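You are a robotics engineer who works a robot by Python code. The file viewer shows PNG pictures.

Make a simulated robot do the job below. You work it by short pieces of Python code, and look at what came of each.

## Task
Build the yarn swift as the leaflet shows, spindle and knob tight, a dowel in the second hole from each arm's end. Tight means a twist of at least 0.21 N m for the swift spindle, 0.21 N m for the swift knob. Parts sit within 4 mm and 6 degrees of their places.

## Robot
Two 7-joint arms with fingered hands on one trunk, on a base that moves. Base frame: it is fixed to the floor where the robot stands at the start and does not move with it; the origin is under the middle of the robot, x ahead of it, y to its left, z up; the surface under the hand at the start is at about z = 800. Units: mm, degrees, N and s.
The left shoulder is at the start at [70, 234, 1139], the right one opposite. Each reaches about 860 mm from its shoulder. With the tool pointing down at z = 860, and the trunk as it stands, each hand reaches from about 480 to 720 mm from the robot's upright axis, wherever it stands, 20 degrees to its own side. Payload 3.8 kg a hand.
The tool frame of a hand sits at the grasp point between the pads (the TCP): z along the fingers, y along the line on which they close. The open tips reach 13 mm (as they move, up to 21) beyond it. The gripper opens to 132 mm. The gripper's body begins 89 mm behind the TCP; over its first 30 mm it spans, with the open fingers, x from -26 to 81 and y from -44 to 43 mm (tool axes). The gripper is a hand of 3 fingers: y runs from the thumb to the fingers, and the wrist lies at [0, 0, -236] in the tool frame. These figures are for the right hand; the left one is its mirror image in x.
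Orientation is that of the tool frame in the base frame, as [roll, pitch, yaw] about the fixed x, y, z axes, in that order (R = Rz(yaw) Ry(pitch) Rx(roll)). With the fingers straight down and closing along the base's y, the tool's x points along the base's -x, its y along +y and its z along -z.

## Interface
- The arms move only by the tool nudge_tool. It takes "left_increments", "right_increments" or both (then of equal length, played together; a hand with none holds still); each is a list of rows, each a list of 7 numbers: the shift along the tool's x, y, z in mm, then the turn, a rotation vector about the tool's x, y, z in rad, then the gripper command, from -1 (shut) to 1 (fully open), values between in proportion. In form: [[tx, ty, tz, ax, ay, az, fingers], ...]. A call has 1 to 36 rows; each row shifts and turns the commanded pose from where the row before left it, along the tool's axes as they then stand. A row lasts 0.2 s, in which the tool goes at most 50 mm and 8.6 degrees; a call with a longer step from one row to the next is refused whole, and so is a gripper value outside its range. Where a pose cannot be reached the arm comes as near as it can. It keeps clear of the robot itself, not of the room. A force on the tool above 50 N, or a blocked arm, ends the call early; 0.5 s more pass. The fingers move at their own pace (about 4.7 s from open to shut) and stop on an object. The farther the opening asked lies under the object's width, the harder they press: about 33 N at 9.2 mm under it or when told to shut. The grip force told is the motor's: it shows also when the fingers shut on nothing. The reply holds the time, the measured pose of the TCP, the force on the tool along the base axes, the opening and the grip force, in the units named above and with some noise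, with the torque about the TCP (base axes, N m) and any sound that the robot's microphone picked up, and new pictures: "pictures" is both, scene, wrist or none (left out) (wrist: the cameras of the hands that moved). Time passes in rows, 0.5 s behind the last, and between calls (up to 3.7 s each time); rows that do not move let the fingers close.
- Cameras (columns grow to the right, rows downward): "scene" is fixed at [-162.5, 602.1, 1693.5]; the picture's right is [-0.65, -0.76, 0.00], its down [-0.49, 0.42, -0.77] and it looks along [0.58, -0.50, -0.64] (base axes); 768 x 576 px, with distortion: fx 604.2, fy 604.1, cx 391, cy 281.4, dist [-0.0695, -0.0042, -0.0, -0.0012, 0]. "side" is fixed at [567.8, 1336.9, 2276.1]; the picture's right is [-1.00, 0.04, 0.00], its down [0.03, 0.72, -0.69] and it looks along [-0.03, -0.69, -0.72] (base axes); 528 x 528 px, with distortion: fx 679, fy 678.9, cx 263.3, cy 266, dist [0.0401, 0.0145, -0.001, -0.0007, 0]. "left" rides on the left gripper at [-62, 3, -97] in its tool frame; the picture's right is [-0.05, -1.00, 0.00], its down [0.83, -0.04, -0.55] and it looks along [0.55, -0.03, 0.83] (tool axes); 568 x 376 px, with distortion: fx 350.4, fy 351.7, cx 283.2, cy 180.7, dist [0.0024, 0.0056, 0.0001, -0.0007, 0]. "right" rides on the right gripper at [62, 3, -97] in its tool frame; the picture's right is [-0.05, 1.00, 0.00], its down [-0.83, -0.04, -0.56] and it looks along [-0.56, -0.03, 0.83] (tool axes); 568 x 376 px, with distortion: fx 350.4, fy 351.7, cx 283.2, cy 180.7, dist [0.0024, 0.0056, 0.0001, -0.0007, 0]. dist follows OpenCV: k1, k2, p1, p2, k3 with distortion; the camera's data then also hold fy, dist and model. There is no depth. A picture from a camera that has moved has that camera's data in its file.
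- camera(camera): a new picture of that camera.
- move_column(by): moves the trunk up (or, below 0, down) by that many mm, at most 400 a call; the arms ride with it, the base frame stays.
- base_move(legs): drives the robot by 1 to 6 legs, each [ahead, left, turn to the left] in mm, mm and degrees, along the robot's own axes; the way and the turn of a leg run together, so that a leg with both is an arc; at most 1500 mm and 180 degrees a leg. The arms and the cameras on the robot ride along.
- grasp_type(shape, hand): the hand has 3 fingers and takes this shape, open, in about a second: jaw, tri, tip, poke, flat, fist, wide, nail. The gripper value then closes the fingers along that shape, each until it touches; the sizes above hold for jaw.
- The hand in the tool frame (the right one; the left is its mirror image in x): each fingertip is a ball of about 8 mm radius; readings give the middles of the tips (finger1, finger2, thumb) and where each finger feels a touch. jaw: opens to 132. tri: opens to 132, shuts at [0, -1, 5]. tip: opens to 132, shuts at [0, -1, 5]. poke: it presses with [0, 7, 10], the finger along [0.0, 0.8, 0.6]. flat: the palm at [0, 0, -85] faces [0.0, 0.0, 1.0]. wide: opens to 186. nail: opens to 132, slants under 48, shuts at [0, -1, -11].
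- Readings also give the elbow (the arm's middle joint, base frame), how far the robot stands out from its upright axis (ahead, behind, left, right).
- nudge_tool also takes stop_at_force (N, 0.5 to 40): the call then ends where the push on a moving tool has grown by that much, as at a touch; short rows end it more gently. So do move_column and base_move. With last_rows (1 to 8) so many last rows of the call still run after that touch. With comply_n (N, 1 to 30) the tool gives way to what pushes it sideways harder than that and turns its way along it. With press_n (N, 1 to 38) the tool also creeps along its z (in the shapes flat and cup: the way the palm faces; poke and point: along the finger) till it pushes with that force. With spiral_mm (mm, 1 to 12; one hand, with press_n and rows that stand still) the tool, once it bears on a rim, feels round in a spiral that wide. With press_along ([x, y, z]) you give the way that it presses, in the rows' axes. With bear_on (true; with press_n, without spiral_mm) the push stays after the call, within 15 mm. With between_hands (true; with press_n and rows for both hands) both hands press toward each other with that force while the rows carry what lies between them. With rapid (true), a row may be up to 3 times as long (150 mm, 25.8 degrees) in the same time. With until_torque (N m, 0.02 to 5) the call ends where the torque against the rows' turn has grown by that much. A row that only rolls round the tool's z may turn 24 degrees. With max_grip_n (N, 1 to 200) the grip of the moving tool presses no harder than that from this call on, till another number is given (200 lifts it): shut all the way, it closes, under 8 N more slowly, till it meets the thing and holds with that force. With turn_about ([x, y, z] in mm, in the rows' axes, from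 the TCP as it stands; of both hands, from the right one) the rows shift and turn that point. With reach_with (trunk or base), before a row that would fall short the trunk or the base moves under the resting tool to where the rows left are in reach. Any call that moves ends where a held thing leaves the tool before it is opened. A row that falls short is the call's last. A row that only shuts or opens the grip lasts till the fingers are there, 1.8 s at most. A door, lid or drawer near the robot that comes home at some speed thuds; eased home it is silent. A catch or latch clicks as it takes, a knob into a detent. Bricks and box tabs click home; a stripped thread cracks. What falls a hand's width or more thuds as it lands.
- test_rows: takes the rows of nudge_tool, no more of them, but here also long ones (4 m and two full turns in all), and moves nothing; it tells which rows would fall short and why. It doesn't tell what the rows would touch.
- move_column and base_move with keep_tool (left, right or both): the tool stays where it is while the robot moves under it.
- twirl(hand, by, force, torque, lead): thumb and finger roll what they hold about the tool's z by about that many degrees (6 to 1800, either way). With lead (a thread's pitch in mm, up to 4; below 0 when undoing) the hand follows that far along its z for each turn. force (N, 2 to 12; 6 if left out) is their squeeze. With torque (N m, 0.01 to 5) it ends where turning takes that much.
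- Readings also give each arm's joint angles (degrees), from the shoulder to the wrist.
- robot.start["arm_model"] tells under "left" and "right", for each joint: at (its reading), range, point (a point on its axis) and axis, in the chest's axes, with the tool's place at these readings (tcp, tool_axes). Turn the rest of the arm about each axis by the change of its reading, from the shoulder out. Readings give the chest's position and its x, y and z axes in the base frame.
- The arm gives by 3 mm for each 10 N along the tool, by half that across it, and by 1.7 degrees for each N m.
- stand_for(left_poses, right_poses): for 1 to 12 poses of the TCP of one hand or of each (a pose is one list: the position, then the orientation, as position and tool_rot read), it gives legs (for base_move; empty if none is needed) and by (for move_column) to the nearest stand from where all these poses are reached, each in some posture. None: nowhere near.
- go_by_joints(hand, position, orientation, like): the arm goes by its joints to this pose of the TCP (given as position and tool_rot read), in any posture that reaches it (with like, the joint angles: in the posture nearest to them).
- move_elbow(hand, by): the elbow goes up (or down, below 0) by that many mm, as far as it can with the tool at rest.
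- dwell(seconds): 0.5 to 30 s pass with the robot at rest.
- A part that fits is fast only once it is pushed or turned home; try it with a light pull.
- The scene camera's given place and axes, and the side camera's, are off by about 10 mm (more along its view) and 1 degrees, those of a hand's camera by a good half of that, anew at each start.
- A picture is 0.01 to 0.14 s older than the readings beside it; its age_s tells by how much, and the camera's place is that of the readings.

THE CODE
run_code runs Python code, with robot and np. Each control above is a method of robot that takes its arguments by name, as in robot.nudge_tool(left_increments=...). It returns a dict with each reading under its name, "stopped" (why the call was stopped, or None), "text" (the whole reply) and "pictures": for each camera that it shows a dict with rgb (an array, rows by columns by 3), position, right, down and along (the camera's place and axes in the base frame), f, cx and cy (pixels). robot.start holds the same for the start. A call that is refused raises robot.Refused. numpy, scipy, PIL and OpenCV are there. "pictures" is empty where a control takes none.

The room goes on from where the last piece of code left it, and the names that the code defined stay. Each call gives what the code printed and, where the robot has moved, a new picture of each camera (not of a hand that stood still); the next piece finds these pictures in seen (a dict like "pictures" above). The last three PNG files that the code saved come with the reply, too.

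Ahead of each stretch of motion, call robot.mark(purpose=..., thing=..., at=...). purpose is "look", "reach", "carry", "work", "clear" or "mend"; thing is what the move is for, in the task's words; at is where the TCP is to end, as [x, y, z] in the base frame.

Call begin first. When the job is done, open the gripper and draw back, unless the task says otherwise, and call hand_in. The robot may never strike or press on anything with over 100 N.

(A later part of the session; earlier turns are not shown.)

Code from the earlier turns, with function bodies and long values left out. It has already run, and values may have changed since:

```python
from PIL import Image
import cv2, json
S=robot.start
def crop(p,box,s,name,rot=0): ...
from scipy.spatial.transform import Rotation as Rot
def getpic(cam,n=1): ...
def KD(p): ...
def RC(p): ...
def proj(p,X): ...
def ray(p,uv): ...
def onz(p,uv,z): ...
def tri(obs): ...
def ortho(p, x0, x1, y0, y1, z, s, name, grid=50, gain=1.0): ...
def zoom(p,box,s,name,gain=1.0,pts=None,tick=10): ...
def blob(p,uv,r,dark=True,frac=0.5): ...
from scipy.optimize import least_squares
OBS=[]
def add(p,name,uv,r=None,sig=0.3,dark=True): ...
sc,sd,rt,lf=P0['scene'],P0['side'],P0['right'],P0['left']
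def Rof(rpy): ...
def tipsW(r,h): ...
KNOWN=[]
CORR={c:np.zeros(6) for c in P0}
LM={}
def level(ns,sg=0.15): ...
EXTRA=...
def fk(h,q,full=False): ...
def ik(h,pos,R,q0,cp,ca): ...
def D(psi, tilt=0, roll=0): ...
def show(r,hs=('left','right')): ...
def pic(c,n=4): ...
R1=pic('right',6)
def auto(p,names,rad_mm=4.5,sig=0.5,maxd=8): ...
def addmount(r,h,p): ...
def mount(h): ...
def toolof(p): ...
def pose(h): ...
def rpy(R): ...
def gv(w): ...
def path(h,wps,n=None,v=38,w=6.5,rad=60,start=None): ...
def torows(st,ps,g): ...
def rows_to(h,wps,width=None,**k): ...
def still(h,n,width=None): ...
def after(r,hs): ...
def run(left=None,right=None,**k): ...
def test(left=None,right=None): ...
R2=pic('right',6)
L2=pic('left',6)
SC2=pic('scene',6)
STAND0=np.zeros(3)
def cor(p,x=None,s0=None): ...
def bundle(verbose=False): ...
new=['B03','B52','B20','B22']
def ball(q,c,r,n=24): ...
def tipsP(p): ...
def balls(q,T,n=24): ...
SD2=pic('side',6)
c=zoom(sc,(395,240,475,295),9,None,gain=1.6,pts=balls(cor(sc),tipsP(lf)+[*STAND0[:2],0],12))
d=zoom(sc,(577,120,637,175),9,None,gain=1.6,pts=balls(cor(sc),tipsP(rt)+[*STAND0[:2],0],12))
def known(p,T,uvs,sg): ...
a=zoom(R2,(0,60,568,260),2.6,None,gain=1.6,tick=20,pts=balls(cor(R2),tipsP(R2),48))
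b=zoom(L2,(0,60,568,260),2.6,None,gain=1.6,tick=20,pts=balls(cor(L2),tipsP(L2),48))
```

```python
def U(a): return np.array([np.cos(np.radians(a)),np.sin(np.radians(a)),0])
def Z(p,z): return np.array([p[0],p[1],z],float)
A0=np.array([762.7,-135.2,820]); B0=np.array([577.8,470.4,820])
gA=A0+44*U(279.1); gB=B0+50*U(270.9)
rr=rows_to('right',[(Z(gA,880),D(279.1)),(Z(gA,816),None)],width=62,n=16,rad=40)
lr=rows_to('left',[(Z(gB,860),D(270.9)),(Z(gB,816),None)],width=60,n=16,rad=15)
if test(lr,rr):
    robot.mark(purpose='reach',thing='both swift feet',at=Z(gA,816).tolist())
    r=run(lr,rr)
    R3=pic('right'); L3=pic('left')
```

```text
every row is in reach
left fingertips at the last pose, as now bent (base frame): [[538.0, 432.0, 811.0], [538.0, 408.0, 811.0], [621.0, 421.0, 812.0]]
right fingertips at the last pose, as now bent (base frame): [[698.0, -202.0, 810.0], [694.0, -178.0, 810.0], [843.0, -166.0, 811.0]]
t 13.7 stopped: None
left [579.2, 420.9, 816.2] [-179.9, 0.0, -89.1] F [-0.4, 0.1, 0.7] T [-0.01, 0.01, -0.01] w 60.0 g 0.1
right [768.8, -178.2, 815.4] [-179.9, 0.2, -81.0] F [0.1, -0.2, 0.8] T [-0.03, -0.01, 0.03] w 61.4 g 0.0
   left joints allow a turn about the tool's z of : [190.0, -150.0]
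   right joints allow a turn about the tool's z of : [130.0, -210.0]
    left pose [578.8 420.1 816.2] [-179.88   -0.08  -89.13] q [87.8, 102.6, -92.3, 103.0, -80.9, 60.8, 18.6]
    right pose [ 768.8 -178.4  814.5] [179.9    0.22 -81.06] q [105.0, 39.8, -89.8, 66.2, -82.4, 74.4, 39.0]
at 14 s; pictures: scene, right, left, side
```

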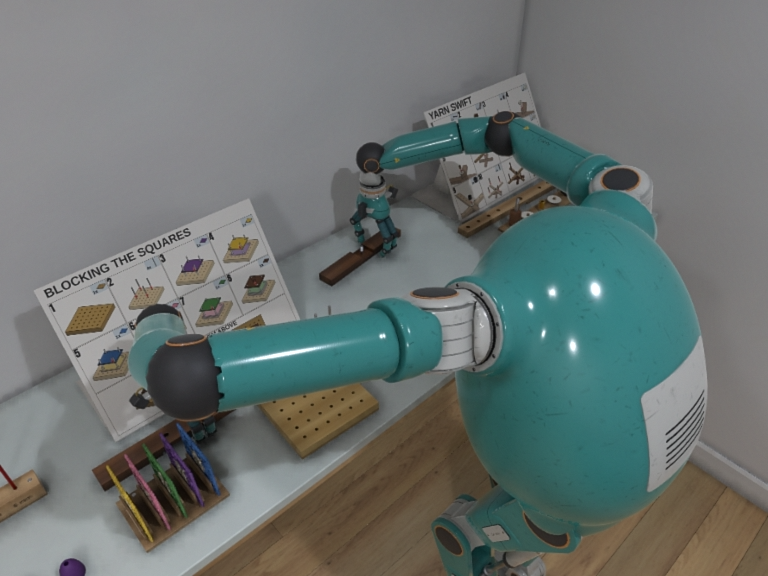

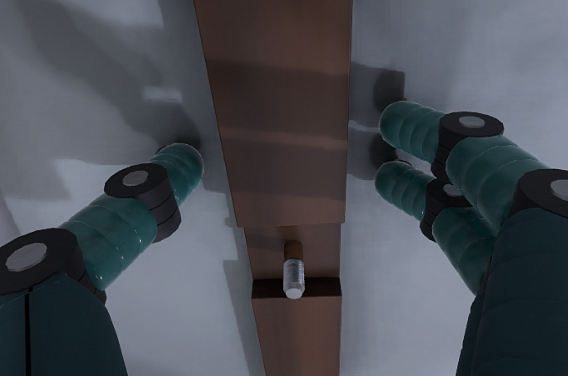

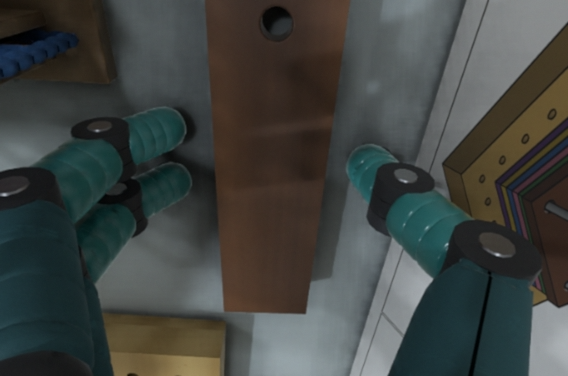

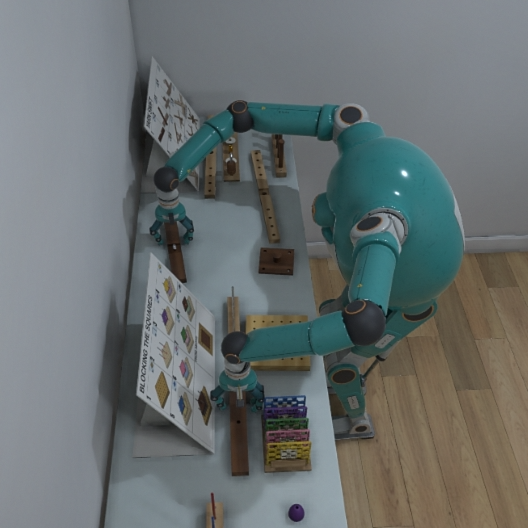

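```python
r=run(still('left',1,0),still('right',1,0))
print(r['text'])
R4=pic('right'); L4=pic('left')
a=zoom(R3,(180,160,400,340),4,None,gain=2.5,tick=10)
b=zoom(L3,(190,0,370,180),4,None,gain=2.5,tick=10)
Image.fromarray(np.hstack([a,b])).save('a.png')
```

```text
t 15.4 stopped: None
left [579.3, 420.8, 816.2] [-179.9, 0.0, -89.1] F [0.5, -0.2, 0.5] T [0.0, -0.03, -0.03] w 35.2 g 33.3
right [768.8, -178.2, 815.2] [-179.9, 0.3, -81.1] F [1.0, -0.6, 0.1] T [-0.03, 0.0, -0.01] w 35.8 g 33.1
   left_mean force : [0.1, 0.05, 0.0]
   left_touch : [[-11.0, 20.6, 5.3], [12.0, 19.7, 5.2], [0.2, -20.0, 2.9]]
   right_mean force : [-0.07, 0.13, -0.01]
   right_touch : [[12.1, 20.1, 4.7], [-12.0, 20.2, 5.3], [0.0, -19.9, 3.0]]
   left joints allow a turn about the tool's z of : [190.0, -150.0]
   right joints allow a turn about the tool's z of : [130.0, -210.0]
    left pose [579.  420.1 816.1] [-179.88   -0.08  -89.15] q [87.8, 102.6, -92.3, 103.0, -80.9, 60.8, 18.6]
    right pose [ 768.9 -178.3  814.4] [179.93   0.25 -81.09] q [105.0, 39.8, -89.8, 66.2, -82.4, 74.4, 39.0]
t: 15.4
left_position: [579.3, 420.8, 816.2]
left_tool_rot: [-179.9, 0.0, -89.1]
left_wrist_force: [0.5, -0.2, 0.5]
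left_mean force: [0.1, 0.05, 0.0]
left_torque: [0.0, -0.03, -0.03]
left_width: 35.2
left_grip_force: 33.3
left_shape: jaw
left_fingertips: [[-11.6, 25.1, 5.0], [12.1, 24.4, 5.5], [-0.2, -24.7, 2.7]]
left_touch: [[-11.0, 20.6, 5.3], [12.0, 19.7, 5.2], [0.2, -20.0, 2.9]]
left_joint angles: [87.8, 102.6, -92.3, 103.0, -80.9, 60.8, 18.6]
left_elbow: [318.2, 473.4, 1192.4]
right_position: [768.8, -178.2, 815.2]
right_tool_rot: [-179.9, 0.3, -81.1]
right_wrist_force: [1.0, -0.6, 0.1]
right_mean force: [-0.07, 0.13, -0.01]
right_torque: [-0.03, 0.0, -0.01]
right_width: 35.8
right_grip_force: 33.1
right_shape: jaw
right_fingertips: [[12.1, 24.6, 4.6], [-11.9, 25.1, 5.0], [0.2, -24.5, 3.1]]
right_touch: [[12.1, 20.1, 4.7], [-12.0, 20.2, 5.3], [0.0, -19.9, 3.0]]
right_joint angles: [105.0, 39.8, -89.8, 66.2, -82.4, 74.4, 39.0]
right_elbow: [554.3, -372.1, 1130.0]
left joints allow a turn about the tool's z of: [190.0, -150.0]
right joints allow a turn about the tool's z of: [130.0, -210.0]
trunk travel left (down, up): [-421.0, 60.0]
robot x, y, heading: [166.3, -70.2, 0.1]
stands out: [670.0, 280.0, 612.0, 381.0]
chest position: [192.6, -69.2, 1123.5]
chest axes: [[0.9359, 0.0012, -0.3524], [-0.0013, 1.0, 0.0], [0.3523, 0.0005, 0.9359]]
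at 15 s; pictures: scene, right, left, side, a.png
```

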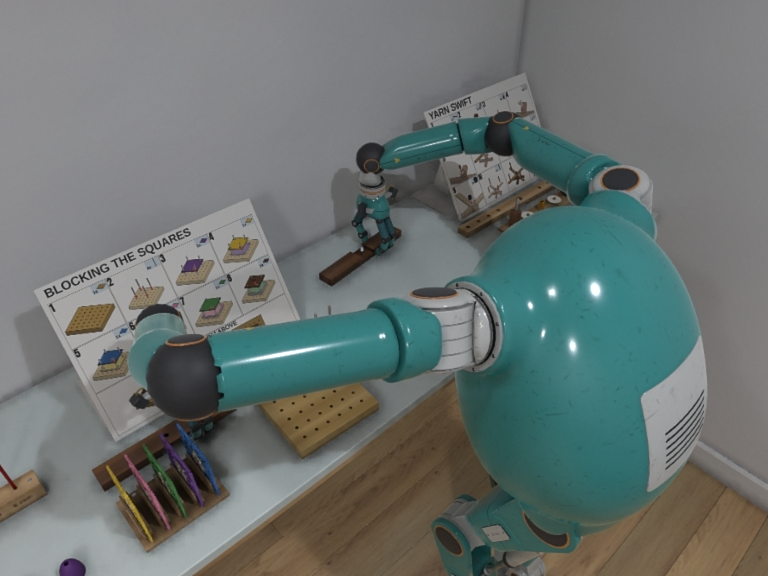

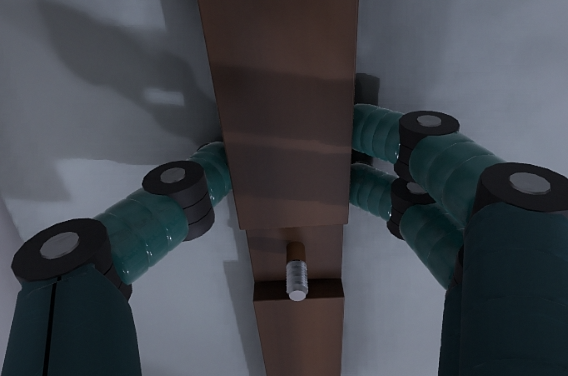

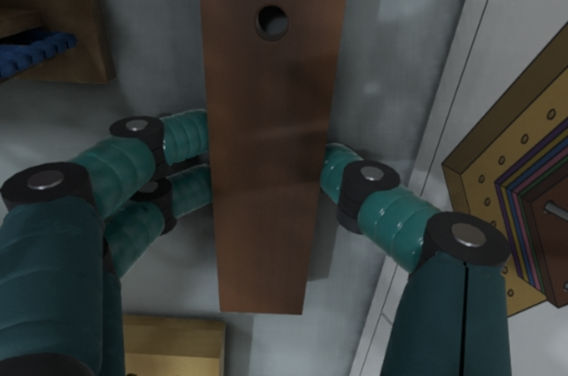

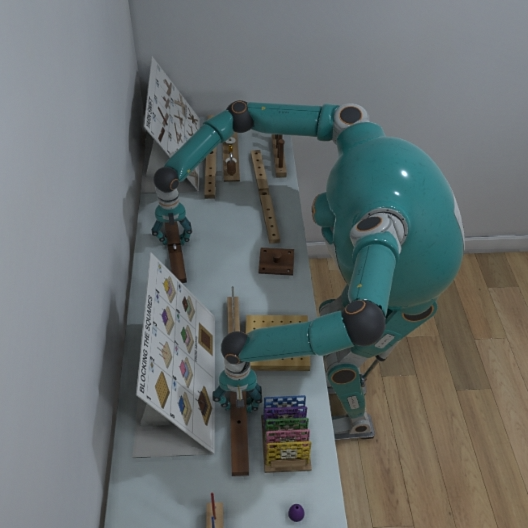

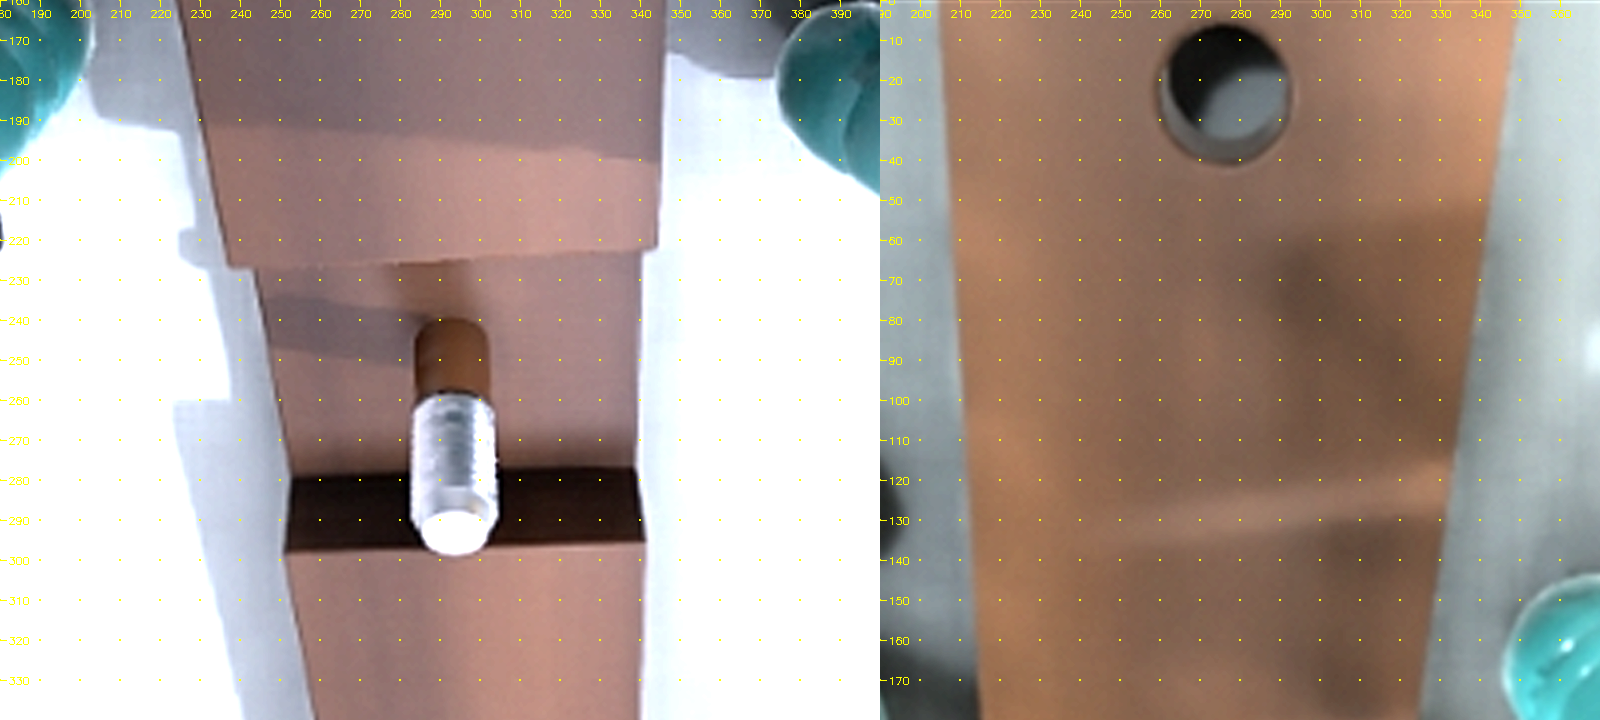

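```python
from scipy.ndimage import gaussian_filter1d
def seg(a,b,n=12):
    a=np.array(a,float); b=np.array(b,float); t=(np.arange(n)+.5)/n
    return np.c_[a+np.outer(t,b-a),np.tile((b-a)/np.linalg.norm(b-a),(n,1))]
def circ(c,r,a0=0,a1=360,n=32):
    t=np.radians(a0+(a1-a0)*(np.arange(n)+.5)/n)
    return np.c_[np.array(c)+r*np.c_[np.cos(t),np.sin(t),0*t],-np.sin(t),np.cos(t),0*t]
def xf(E,p,R): return np.c_[E[:,:3]@R.T+p,E[:,3:]@R.T]
def sil(q,c,r,z0,z1,n=8,sides=(1,-1),ax=(0,0,1)):
    ax=np.array(ax,float); c=np.array(c,float); d=q['position']-c; d-=ax*(d@ax); L=np.linalg.norm(d); d/=L; e=np.cross(ax,d); k=r/L
    return np.vstack([seg(c+r*(k*d+s*np.sqrt(1-k*k)*e)+ax*z0,c+r*(k*d+s*np.sqrt(1-k*k)*e)+ax*z1,n) for s in sides])
def edges(q,E,k):
    uv=proj(q,E[:,:3]); t=proj(q,E[:,:3]+.1*E[:,3:])-uv; t/=np.linalg.norm(t,axis=1)[:,None]; nrm=np.c_[-t[:,1],t[:,0]]
    s=np.arange(-k-2,k+2.01,.125); img=np.sqrt(q['flt'].astype(np.float32)+4); pr=0
    for o in(-1,0,1):
        P_=uv[:,None]+nrm[:,None]*s[None,:,None]+o*t[:,None]*.8
        pr=pr+cv2.remap(img,P_[...,0].astype(np.float32),P_[...,1].astype(np.float32),cv2.INTER_CUBIC,borderMode=cv2.BORDER_REPLICATE)/3
    g=np.linalg.norm(gaussian_filter1d(pr,4,axis=1,order=1),axis=2)*8; g[:,np.abs(s)>k]=0
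    i=(g*np.exp(-.25*(s/k)**2)).argmax(1); st=g[np.arange(len(i)),i]
    H,W=img.shape[:2]; ok=(uv[:,0]>1)&(uv[:,0]<W-2)&(uv[:,1]>1)&(uv[:,1]<H-2)&(np.abs(s[i])<k-.1)
    return uv+nrm*s[i][:,None],nrm,np.clip(st/.6,0,1)*ok
def efit(views,x0,sig=None,ks=(8,4,2,2),pr=True):
    # views: list of (camera, model(x)->edges)
    x=np.array(x0,float); x0=x.copy(); sig=np.full(len(x),50.) if sig is None else np.array(sig,float)
    for k in ks:
        M=[edges(q,m(x),k) for q,m in views]
        f=lambda y:np.concatenate([((proj(q,m(y)[:,:3])-a)*n).sum(1)*w/.4 for (q,m),(a,n,w) in zip(views,M)])
        w0=np.ones(len(f(x)))
        for it in range(4):
            s=least_squares(lambda y:np.r_[f(y)*w0,(y-x0)/sig],x); x=s.x; w0=1/np.sqrt(1+(f(x)/(1.0 if k<3 else 2.))**2)
    sdv=np.sqrt(np.diag(np.linalg.inv(s.jac.T@s.jac)))
    if pr: print('fit',x.round(2),'+-',sdv.round(2),'med px',(np.median(np.abs(f(x)))*.4).round(2))
    return x
def view(q,E,name=None,s=None,gain=2.0,pad=25,size=760):
    uv=proj(q,E[:,:3]); H,W=q['rgb'].shape[:2]; c=np.clip(uv,0,[W,H]); lo=c.min(0)-pad; hi=c.max(0)+pad; m=(lo+hi)/2; d=(hi-lo).max()/2
    im=zoom(q,(m[0]-d,m[1]-d,m[0]+d,m[1]+d),size/(2*d)+1e-6,name,gain=float(gain),pts=uv,tick=10 if d<90 else 20)
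    return im[:size,:size]
def save(name,*ims): Image.fromarray(np.hstack(ims)).save(name)
def intool(p):
    q=cor(p); a,R=toolof(p); q['position']=R.T@(q['position']-a)
    for k in('right','down','along'): q[k]=R.T@q[k]
    return q
def P6(x): return np.array(x[:3]),Rof(x[3:6])
# bar frame: x along the bar toward the grip, z up, origin at the top centre
EA=np.vstack([seg((62,s*20,0),(90,s*20,0)) for s in(1,-1)]+[seg((-25,s*20,0),(-75,s*20,0)) for s in(1,-1)]+[seg((-20.3,-19,z),(-20.3,-7,z),5) for z in(0,-10)]+[seg((-20.3,19,z),(-20.3,7,z),5) for z in(0,-10)]+[seg((20.3,-19,0),(20.3,19,0))]+[seg((-18,s*20,-10),(8,s*20,-10),6) for s in(1,-1)])
EB=np.vstack([seg((-4,s*20,0),(28,s*20,0)) for s in(1,-1)]+[seg((72,s*20,0),(128,s*20,0)) for s in(1,-1)]+[seg((130,-19,0),(130,19,0))])
def mB(x): return xf(np.vstack([EB,circ((0,0,0),x[6])]),*P6(x))
def mA(x): return xf(np.vstack([EA,circ((0,0,x[6]),3,90,270,10)]),*P6(x))
for pa,pb in((R3,L3),(R4,L4)):
    xa=efit([(cor(pa),mA)],[*A0,0,0,279.1,13]); xb=efit([(cor(pb),mB)],[*B0,0,0,270.9,5])
    for p,x in((pa,xa),(pb,xb)):
        a,R=toolof(p); print(' in tool',(R.T@(x[:3]-a)).round(2),(R.T@Rof(x[3:6])).round(3).tolist())
save('a.png',view(cor(R4),mA(xa)),view(cor(L4),mB(xb)))
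```

```text
fit [ 763.15 -134.96  819.01   -0.18    0.16  279.14   14.54] +- [0.03 0.14 0.11 0.17 0.08 0.02 0.09] med px 0.14
fit [577.86 469.15 820.6   -0.3    0.03 270.98   4.68] +- [0.03 0.04 0.15 0.32 0.07 0.03 0.03] med px 0.13
 in tool [-43.77  -1.1   -4.24] [[1.0, -0.003, -0.001], [-0.003, -1.0, -0.002], [-0.001, 0.002, -1.0]]
 in tool [-49.01   0.25  -4.49] [[1.0, -0.002, 0.002], [-0.002, -1.0, -0.007], [0.002, 0.007, -1.0]]
fit [ 762.2  -135.2   819.86    0.82    0.16  278.89   14.53] +- [0.03 0.13 0.1  0.17 0.08 0.02 0.09] med px 0.13
fit [576.73 469.29 821.02   0.42   0.03 270.69   4.69] +- [0.03 0.04 0.15 0.32 0.07 0.03 0.03] med px 0.12
 in tool [-43.67  -0.08  -5.27] [[1.0, 0.0, -0.002], [0.0, -1.0, 0.016], [-0.002, -0.016, -1.0]]
 in tool [-49.19   1.58  -5.01] [[1.0, 0.003, 0.002], [0.003, -1.0, 0.005], [0.002, -0.005, -1.0]]
at 15 s; pictures: a.png
```

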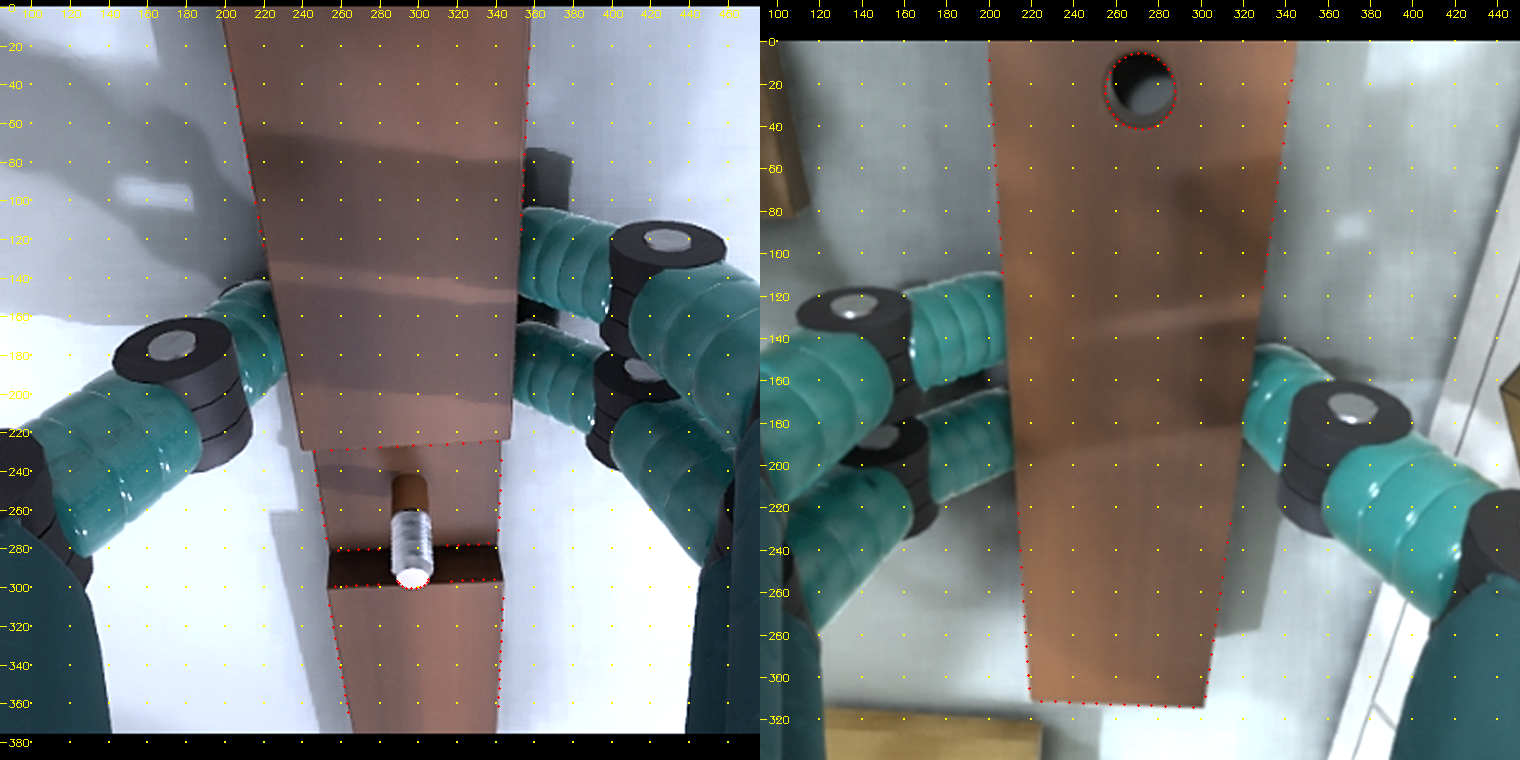

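```python
def EAw(w): return np.vstack([seg((62,s*20,0),(90,s*20,0)) for s in(1,-1)]+[seg((-25,s*20,0),(-75,s*20,0)) for s in(1,-1)]+[seg((-w,-19,z),(-w,-7,z),5) for z in(0,-10)]+[seg((-w,19,z),(-w,7,z),5) for z in(0,-10)]+[seg((w,-19,0),(w,19,0))]+[seg((-18,s*20,-10),(8,s*20,-10),6) for s in(1,-1)])
x3=efit([(cor(R3),lambda x:xf(EAw(x[6]),*P6(x)))],[*A0,0,0,279.1,20.3]); xb3=efit([(cor(L3),mB)],[*B0,0,0,270.9,5])
OUT=np.vstack([seg((25,20,0),(128,20,0)),seg((-25,20,0),(-128,20,0)),seg((-130,-19,0),(-130,19,0)),seg((130,-19,0),(130,19,0)),seg((-120,-20,-20),(128,-20,-20),24),seg((-x3[6],-19,0),(-x3[6],19,0))])
x2=efit([(cor(R2),lambda x:xf(OUT,*P6(x)))],[*A0,0,0,279.1],[5,5,.01,.01,.01,2],ks=(3,2,2))
OBS.append((R3,'Ac',proj(cor(R3),x3[:3])[0],.5)); OBS.append((R2,'Ac',proj(cor(R2),x2[:3])[0],.3))
for n,c in(('Fh',(0,0,0)),('F1',(130,20,0)),('F2',(130,-20,0))): OBS.append((L3,n,proj(cor(L3),xb3[:3]+Rof(xb3[3:6])@c)[0],.5))
for p,x,ty in((R4,xa,0.1),(L4,xb,0.15)):
    a,R=toolof(p); t=R.T@(x[:3]-a); t[1]=ty; KNOWN.append((p,a+R@t,proj(cor(p),x[:3])[0],np.array([.6,50])))
EXTRA.append(lambda L:[(L['Ac'][2]-L[n][2])/.2 for n in('A1','A2','A3','A4','F1','F2','Fh')]+[(np.linalg.norm(L['F1']-L['F2'])-40)/.1,(np.linalg.norm(L['B00']-L['B50'])-125)/.2,(np.linalg.norm(L['L1']-L['L8'])-420)/.3])
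bundle(['Ac','Fh','L1','L8','U1','U8','W1','W2','D1','D4'])
```

```text
fit [ 763.13 -134.66  818.76   -0.26   -0.13  279.11   20.79] +- [0.04 0.15 0.12 0.21 0.1  0.02 0.09] med px 0.13
fit [577.86 469.15 820.6   -0.3    0.03 270.98   4.68] +- [0.03 0.04 0.15 0.32 0.07 0.03 0.03] med px 0.13
fit [ 763.5  -134.47  820.      0.     -0.    279.2 ] +- [0.07 0.08 0.01 0.01 0.01 0.05] med px 0.12
scene [-4.86 -3.41 -4.41 -0.52 -1.13 -0.83] [1.64 1.57 1.31 0.08 0.08 0.05]
side [-1.72 -0.15 -7.04 -0.05 -0.45  0.43] [3.68 3.29 3.21 0.09 0.11 0.09]
right [ 0.5   2.73 -5.57  0.26  1.16 -0.28] [0.3  0.83 0.82 0.07 0.05 0.06]
left [  5.47   3.59 -14.42  -0.34   0.01   0.14] [0.26 0.8  0.66 0.11 0.07 0.07]
stand0 [ 0.09 -0.85 -0.  ]
rms 0.45 [('scene', 'known', [-0.3, -0.2]), ('scene', 'known', [-0.2, -0.1]), ('scene', 'known', [-0.1, -0.4]), ('side', 'known', [-0.2, -0.1]), ('side', 'known', [-0.0, -0.3]), ('scene', 'known', [-0.4, 0.5]), ('scene', 'known', [-0.2, 0.1]), ('scene', 'known', [0.2, 0.0]), ('scene', 'known', [-0.4, 0.0]), ('scene', 'known', [0.1, 0.1]), ('scene', 'known', [0.3, -0.4]), ('right', 'known', [0.2, -0.5]), ('left', 'known', [0.3, 0.9])]
L1 [ 458.  -188.8  818.3] [0.5 0.4 0.7]
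L8 [ 499.  -606.8  818.3] [0.7 0.4 0.7]
U1 [ 659.6 -407.   818.3] [0.7 0.5 0.7]
U8 [ 655.9 -826.4  818.3] [1.  0.9 0.7]
Fh [579.2 469.3 820. ] [0.2 0.6 0.8]
W2 [ 589.5 -683.8  820. ] [0.9 0.7 1.1]
W1 [ 587.5 -563.9  820. ] [0.8 0.5 1.1]
D1 [ 417.6 -524.1  928. ] [1.  0.8 1.4]
D4 [ 420.  -688.1  928. ] [1.1 1.3 1.4]
Ac [ 763.2 -135.6  820. ] [0.3 0.7 0.7]
at 15 s; pictures: none, as the robot has not moved
```

```python
C=np.array([622.,-200,820])
pa,Ra=pose('right'); pb,Rb=pose('left')
tA=C+43.7*U(270)
rr=rows_to('right',[(Z(pa,845),None),(Z(tA,845),D(270)),(Z(tA,814.2),None)],n=14,rad=25)
lr=rows_to('left',[(Z(pb,950),None)],n=14)
if test(lr,rr):
    robot.mark(purpose='carry',thing='swift foot with the bolt',at=Z(tA,814).tolist())
    r=run(lr,rr)
    R5=pic('right'); L5=pic('left')
    xa=efit([(cor(R5),lambda x:xf(EAw(20.75),*P6(x)))],[*C,0,0,270])
    xb=efit([(intool(L5),mB)],[-49.2,0.15,-5,180,0,0,4.7])
```

```text
every row is in reach
left fingertips at the last pose, as now bent (base frame): [[554.0, 432.0, 945.0], [554.0, 408.0, 945.0], [604.0, 421.0, 947.0]]
right fingertips at the last pose, as now bent (base frame): [[598.0, -256.0, 810.0], [598.0, -232.0, 810.0], [648.0, -244.0, 812.0]]
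t 18.5 stopped: None
left [577.8, 420.6, 949.7] [-179.9, -0.2, -89.1] F [0.6, 0.5, -1.3] T [-0.07, 0.01, -0.02] w 35.1 g 33.0
right [621.9, -244.3, 814.0] [179.9, -0.3, -89.8] F [0.3, 0.7, -1.2] T [0.02, 0.0, 0.02] w 35.7 g 32.7
   left_touch : [[-10.3, 19.5, 5.7], [11.6, 20.5, 4.8], [0.1, -19.6, 3.0]]
   right_touch : [[12.3, 19.7, 4.6], [-11.1, 19.9, 4.4], [-0.4, -19.7, 2.5]]
   left joints allow a turn about the tool's z of : [180.0, -150.0]
   right joints allow a turn about the tool's z of : [100.0, -240.0]
    left pose [577.4 420.8 951. ] [-179.96   -0.08  -89.14] q [96.7, 109.8, -80.4, 104.0, -74.6, 81.8, 16.6]
    right pose [ 623.2 -244.4  814.6] [-179.94   -0.23  -89.68] q [105.2, 63.9, -95.4, 111.7, -90.9, 68.0, 70.0]
fit [ 622.78 -200.57  820.22    1.31   -0.42  270.41] +- [0.03 0.12 0.1  0.19 0.07 0.02] med px 0.13
fit [-50.24   0.57  -1.78 180.87   2.08   0.24   4.04] +- [0.04 0.03 0.17 0.32 0.08 0.03 0.03] med px 0.23
at 19 s; pictures: scene, right, left, side
```

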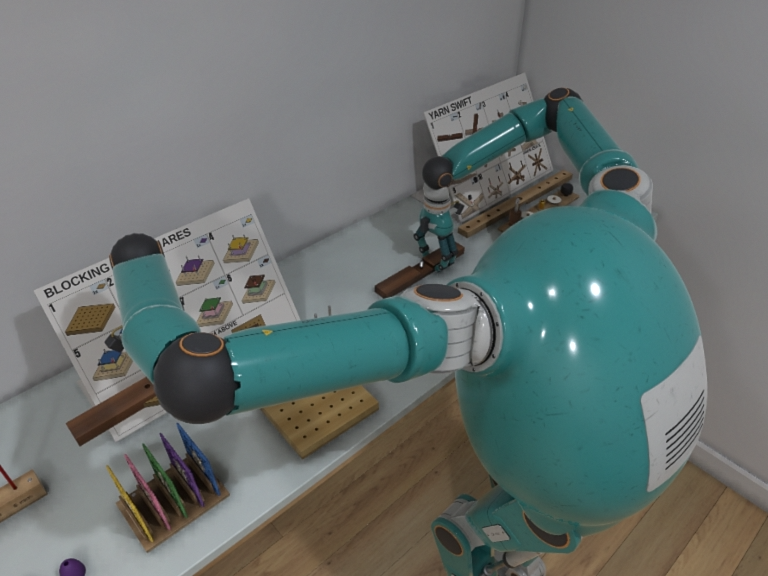

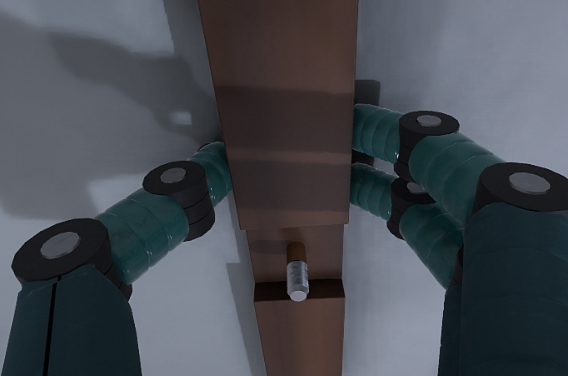

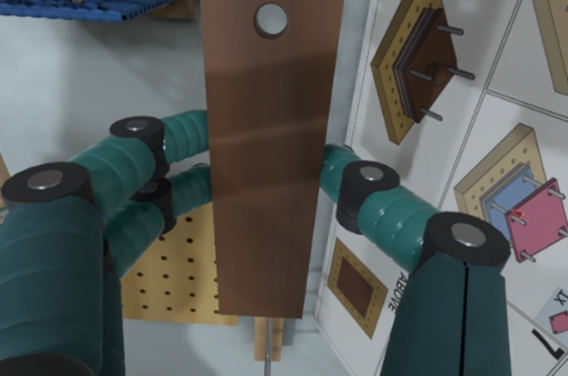

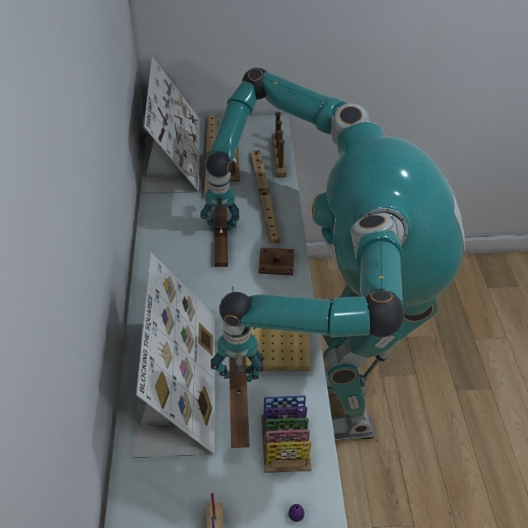

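```python
robot.mark(purpose='clear',thing='swift foot with the bolt',at=[623,-244,814])
r=run(right=[[0,0,1.0,0,0,0,-1]]+still('right',1,56))
R6=pic('right')
xa=efit([(cor(R6),lambda x:xf(EAw(20.75),*P6(x)))],[*C,0,0,270])
def mB(x): return xf(np.vstack([EB,circ((0,0,0),4.7,130,230,10),circ((0,0,-10),4.7,-50,50,10)]),*P6(x))
L6=pic('left'); xb=efit([(intool(L6),mB)],[-49.2,0.15,-3,180,2,0]); xb5=efit([(intool(L5),mB)],[-49.2,0.15,-3,180,2,0])
save('a.png',view(intool(L6),mB(xb)),view(intool(L6),mB(xb)[-20:],pad=12))
def leafclear(pts):
    # distance of points from the slab of the left leaflet
    d=[]
    for p in pts:
        xs=662+(p[2]-800)*0.47-(p[1]-117)*0.05; dx=max(xs-p[0],0)*0.9; dy=max(115-p[1],0); d.append(np.hypot(dx,dy))
    return min(d)
wl=[([540,70,948],D(255,0)),([583,-150,872],D(180.4,-2))]
st,ps=path('left',wl)
print('clear',min(leafclear([p+R@[-180,s,20] for s in(20,-20)]) for p,R in ps),len(ps))
print([ (p+R@[-180,0,22]).round().tolist() for p,R in ps][::2])
```

```text
t 20.2 stopped: None
right [622.6, -244.6, 814.7] [179.9, -0.3, -89.8] F [0.5, -0.2, 3.1] T [0.03, 0.09, 0.03] w 59.6 g 5.9
   left_touch : [[-10.6, 20.4, 5.0], [12.5, 20.8, 4.7], [-0.8, -20.2, 3.7]]
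   right_touch : [None, [-13.0, 41.5, 14.2], None]
   right joints allow a turn about the tool's z of : [100.0, -240.0]
    right pose [ 623.4 -243.4  814.1] [179.98  -0.28 -89.77] q [105.1, 63.8, -95.4, 111.6, -90.9, 68.0, 69.9]
fit [ 623.61 -199.53  819.55   -0.04   -0.3   270.3 ] +- [0.03 0.12 0.1  0.19 0.07 0.02] med px 0.13
fit [-49.47   0.58  -2.09 181.01   1.68   0.23] +- [0.03 0.03 0.16 0.3  0.08 0.03] med px 0.12
fit [-49.46   0.64  -2.01 181.06   1.73   0.2 ] +- [0.03 0.03 0.16 0.3  0.08 0.03] med px 0.12
clear 19.132376565877472 28
[[575.0, 598.0, 929.0], [576.0, 577.0, 928.0], [577.0, 534.0, 928.0], [579.0, 469.0, 928.0], [582.0, 393.0, 927.0], [584.0, 317.0, 927.0], [592.0, 248.0, 923.0], [634.0, 188.0, 913.0], [675.0, 127.0, 901.0], [709.0, 59.0, 889.0], [736.0, -14.0, 877.0], [753.0, -79.0, 867.0], [761.0, -124.0, 860.0], [763.0, -146.0, 857.0]]
at 20 s; pictures: scene, right, side, a.png
```

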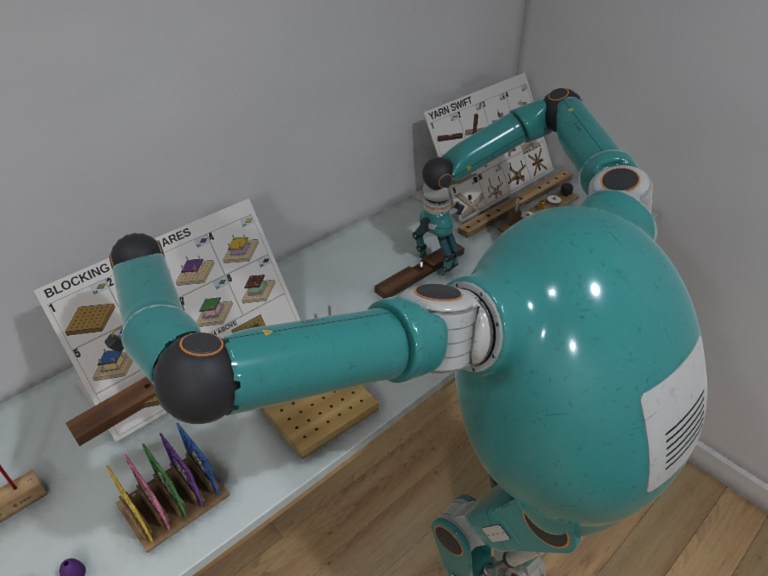

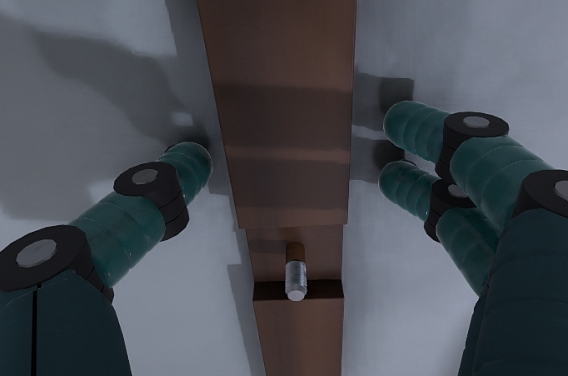

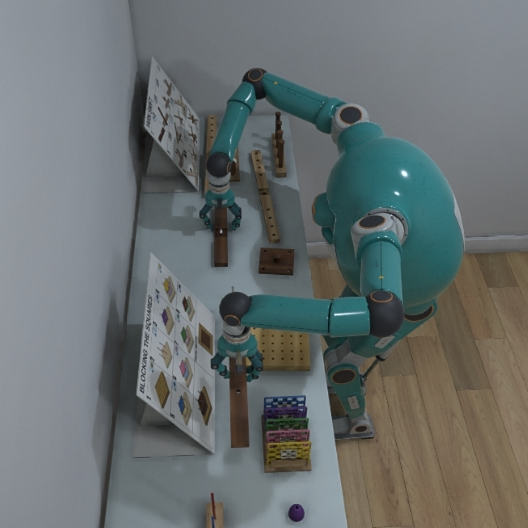

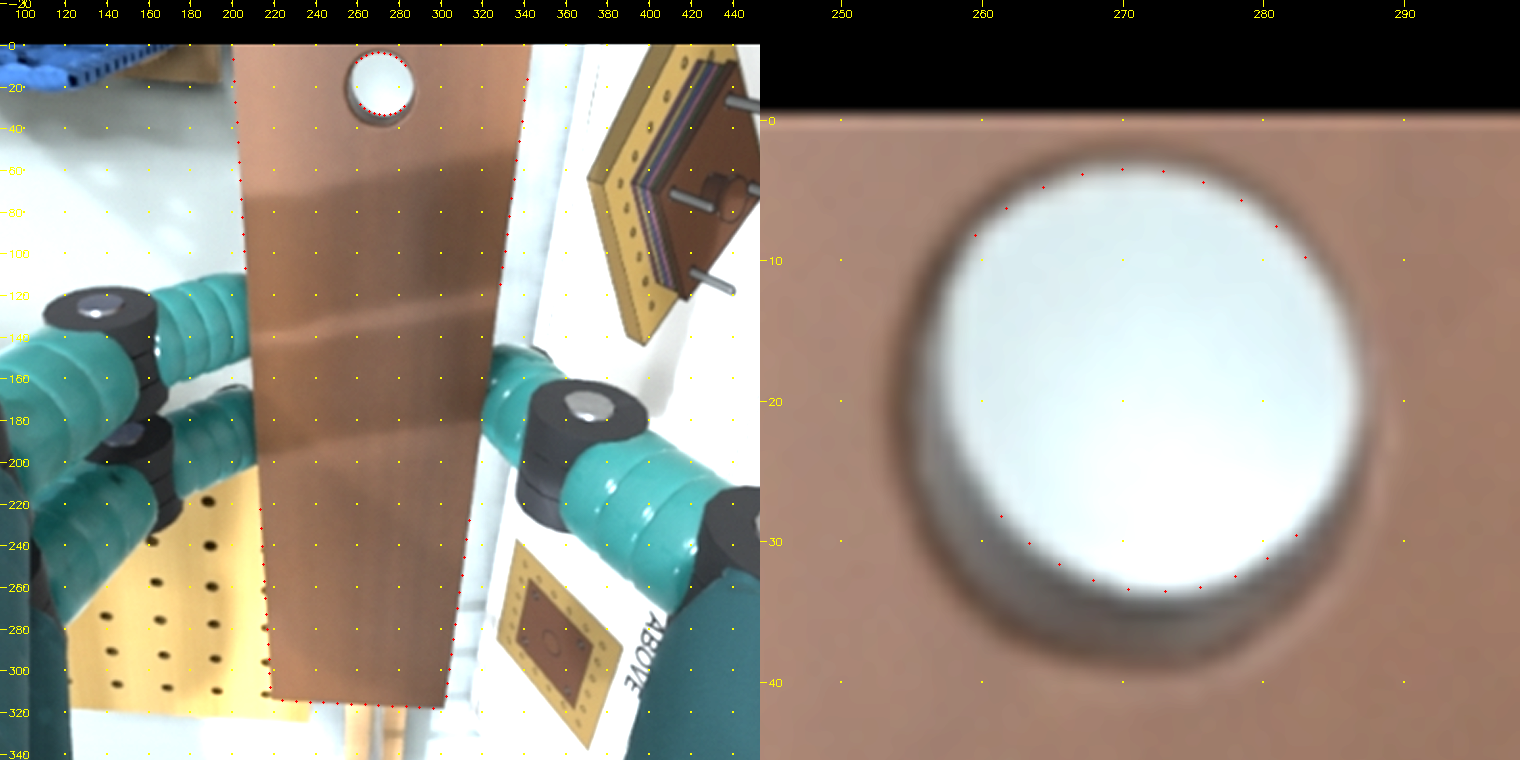

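```python
C=np.array([623.6,-199.6,820]); YAW=0.3
def toolfor(xin,pos,Rw):
    t,Ri=P6(xin); R=Rw@Ri.T; return np.array(pos)-R@t,R
pT,RT_=toolfor(xb,C+[10,48,55],Rof([0,0,180+YAW]))
wl=[([528,45,950],D(258,0)),(pT,RT_)]
st,ps=path('left',wl); print('clear',min(leafclear([p+R@[-180,s,22] for s in(20,-20)]) for p,R in ps),len(ps),pT,rpy(RT_))
lr=rows_to('left',wl)
pa,Ra=pose('right')
rr=rows_to('right',[(Z(pa,890),None),([586,-490,940],D(270))],n=16)
if test(lr,rr+still('right',len(lr)-len(rr))):
    robot.mark(purpose='carry',thing='upper swift foot',at=pT.tolist())
    r=run(lr,rr)
    L7=pic('left'); R7=pic('right')
    xb=efit([(intool(L7),mB)],xb)
```

```text
clear 36.09927923753123 30 [ 584.22131873 -152.57135671  871.44195541] [ 178.99413787    1.68781708 -179.50288177]
every row is in reach
left fingertips at the last pose, as now bent (base frame): [[600.0, -127.0, 866.0], [576.0, -128.0, 865.0], [589.0, -178.0, 867.0]]
right fingertips at the last pose, as now bent (base frame): [[545.0, -502.0, 934.0], [545.0, -478.0, 934.0], [622.0, -491.0, 935.0]]
t 26.8 stopped: None
left [590.4, -153.1, 869.3] [178.9, 1.5, -179.4] F [0.1, -0.4, -1.2] T [-0.04, 0.08, 0.02] w 35.1 g 32.7
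right [585.7, -490.6, 940.2] [-179.9, -0.1, -90.3] F [0.2, 0.6, 0.4] T [-0.03, -0.01, 0.0] w 55.7 g 0.2
   left_touch : [[-11.2, 19.6, 4.4], [12.0, 20.5, 5.6], [-0.8, -19.7, 2.7]]
   left joints allow a turn about the tool's z of : [170.0, -170.0]
   right joints allow a turn about the tool's z of : [140.0, -200.0]
    left pose [ 588.7 -153.1  870.8] [ 178.76    1.44 -179.35] q [111.8, 24.1, -81.3, 92.2, -89.6, 83.9, 2.3]
    right pose [ 586.6 -490.9  940.5] [-179.85   -0.1   -90.19] q [107.9, 105.1, -90.0, 112.3, -76.9, 80.1, 29.3]
fit [-49.5    0.46  -2.52 180.73   1.69   0.32] +- [0.05 0.04 0.18 0.32 0.09 0.03] med px 0.12
at 27 s; pictures: scene, right, left, side
```

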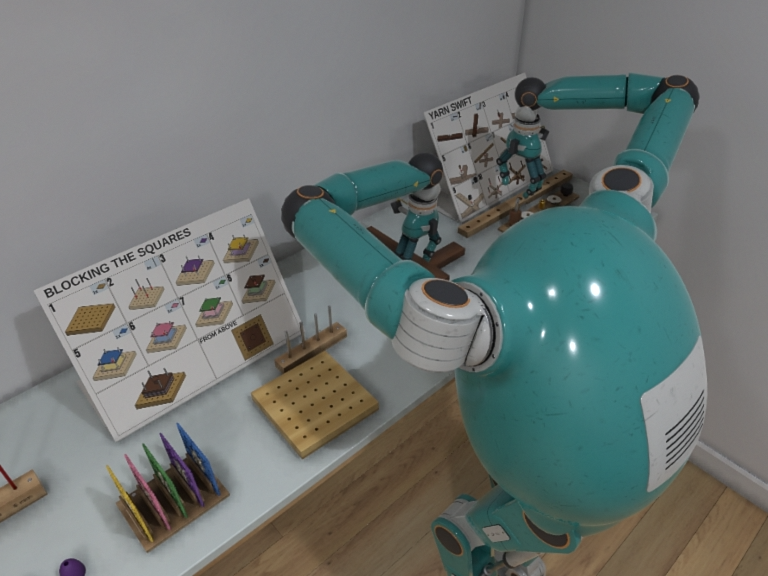

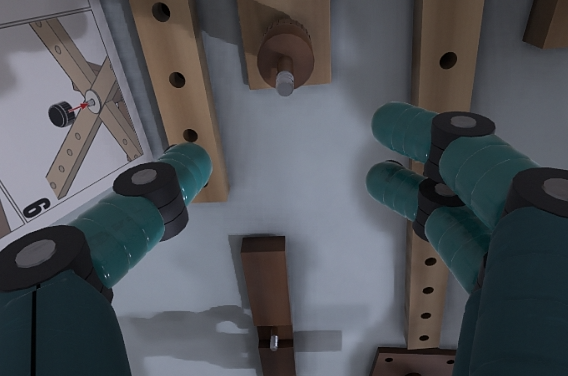

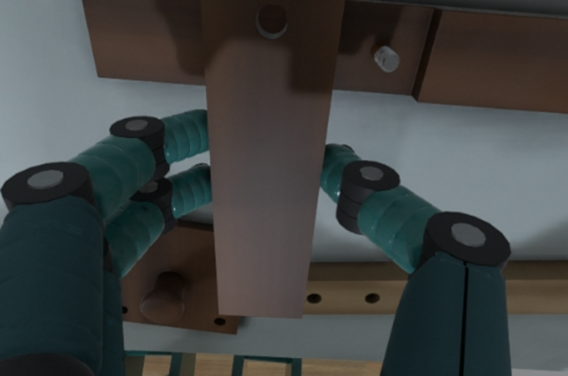

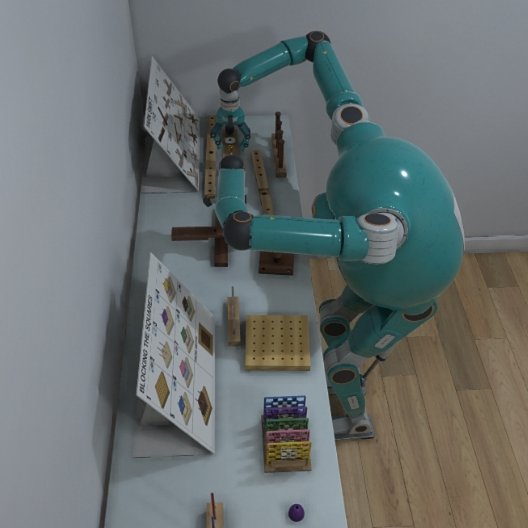

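```python
def mA2(x):
    E=np.vstack([seg((25,-20,0),(85,-20,0)),seg((-85,-20,0),(-128,-20,0)),seg((-130,-19,0),(-130,5,0),6),seg((20.75,-19,0),(20.75,19,0)),seg((20.75,-19,-10),(20.75,19,-10)),seg((-15,-20,-10),(18,-20,-10),6),circ((0,0,14.5),3,-110,50,10),seg((25,20,0),(70,20,0),6)])
    return xf(E,np.array([x[0],x[1],820]),Rof([0,0,x[2]]))
xa2=efit([(cor(L7),mA2)],[623.6,-199.6,270.3],ks=(4,2,2))
q=cor(R7)
def mS(x,q=q): return np.vstack([circ((x[0],x[1],x[2]),x[3],-20,55,10),circ((x[0],x[1],x[2]),x[3],125,200,10),circ((x[0],x[1],x[4]),3,0,180,10),sil(q,(x[0],x[1],0),4,x[2]+12,x[4]-3),circ((x[0],x[1],x[5]),x[3],225,315,10)])
xs=efit([(q,mS)],[585.7,-503.9,861,15,899,815],[3,3,3,1,3,5],ks=(5,3,2))
save('a.png',view(cor(L7),mA2(xa2)[30:],pad=12),view(q,mS(xs),gain=2.6))
auto(R7,['U2','U3','L5','L1','L2','L3','L4'],4.5,0.6); auto(L7,['L1','L2','C2'],4.5,.6)
```

```text
fit [ 621.98 -200.1   270.49] +- [0.1  0.04 0.06] med px 0.17
fit [ 588.36 -502.95  857.91   14.88  899.12  820.38] +- [0.06 0.43 1.64 0.15 1.17 2.1 ] med px 0.13
U2 [192.2 133.1] [-2.2  2.1]; U3 [179.7  77.5] [-2.8  2. ]; L5 [449.1  58.8] [-1.3  1.2]; L1 [424.  336.8] [-0.4  0.8]; L2 [426.  314.3] [-0.5  1. ]; L3 [428.2 289. ] [-0.6  1. ]; L4 [430.6 260.1] [-0.6  1.1]; 
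L1 [315.5 295.8] [-2.   2.2]; L2 [373.4 295.6] [-1.6  2.1]; C2 [221.9 318.6] [-2.5  2.6];
at 27 s; pictures: a.png
```

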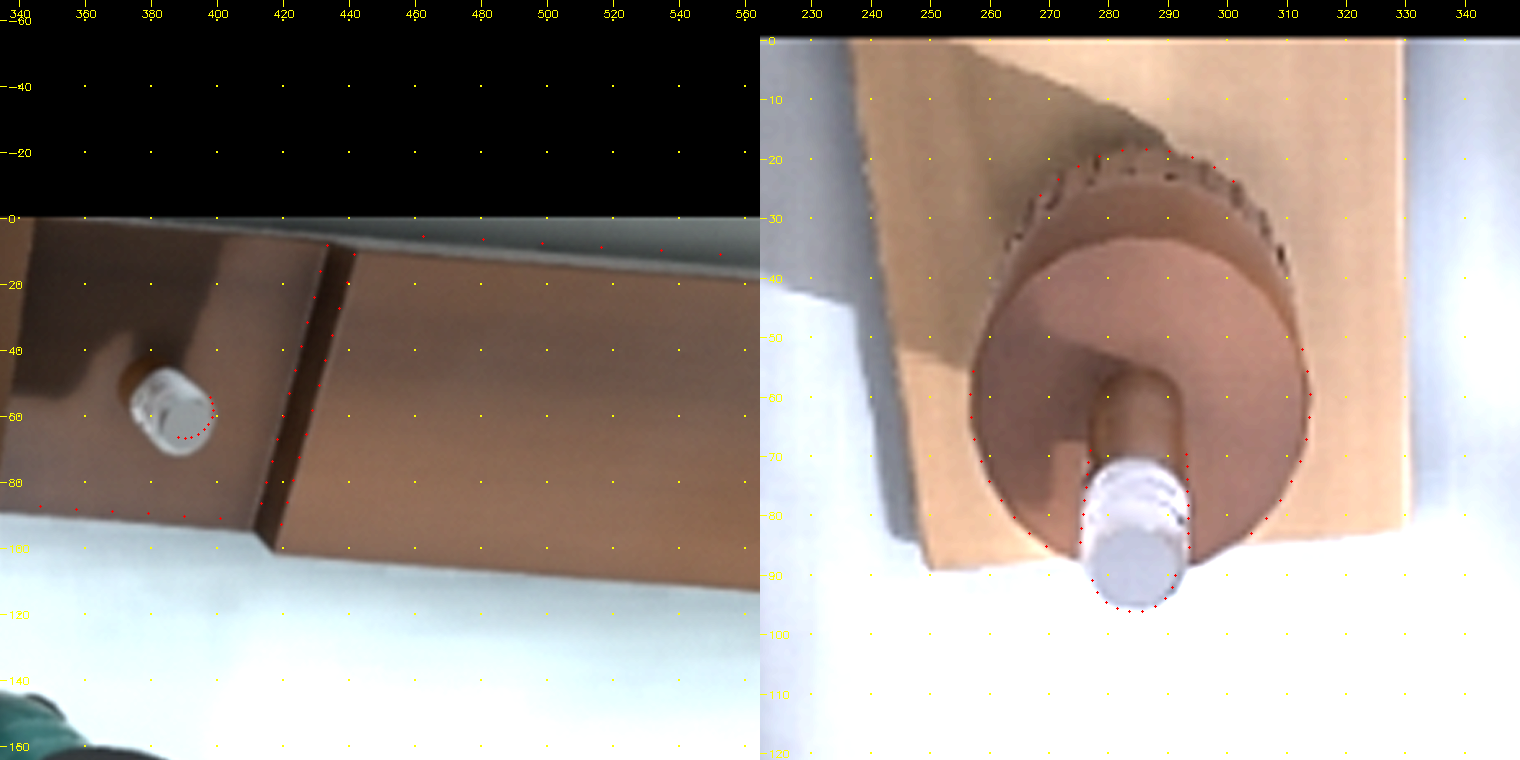

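```python
def mA2(x):
    E=np.vstack([seg((25,-20,0),(80,-20,0)),seg((-85,-20,0),(-128,-20,0)),seg((-130,-19,0),(-130,5,0),6),seg((20.75,-19,0),(20.75,19,0)),seg((20.75,-19,-10),(20.75,19,-10)),seg((-15,-20,-10),(18,-20,-10),6),circ((0,0,14.5),3,-110,50,10),seg((25,20,0),(70,20,0),6)])
    return xf(E,*P6(x))
xa2=efit([(cor(L7),mA2)],[620.5,-199.6,820,0,0,270.3],[5,5,1,.15,.15,2],ks=(6,3,2,2))
save('a.png',view(cor(L7),mA2(xa2),pad=12,size=1400)[450:950])
```

```text
fit [ 620.56 -200.04  820.42    0.04    0.15  269.63] +- [0.04 0.07 0.14 0.13 0.1  0.04] med px 0.11
at 27 s; pictures: a.png
```

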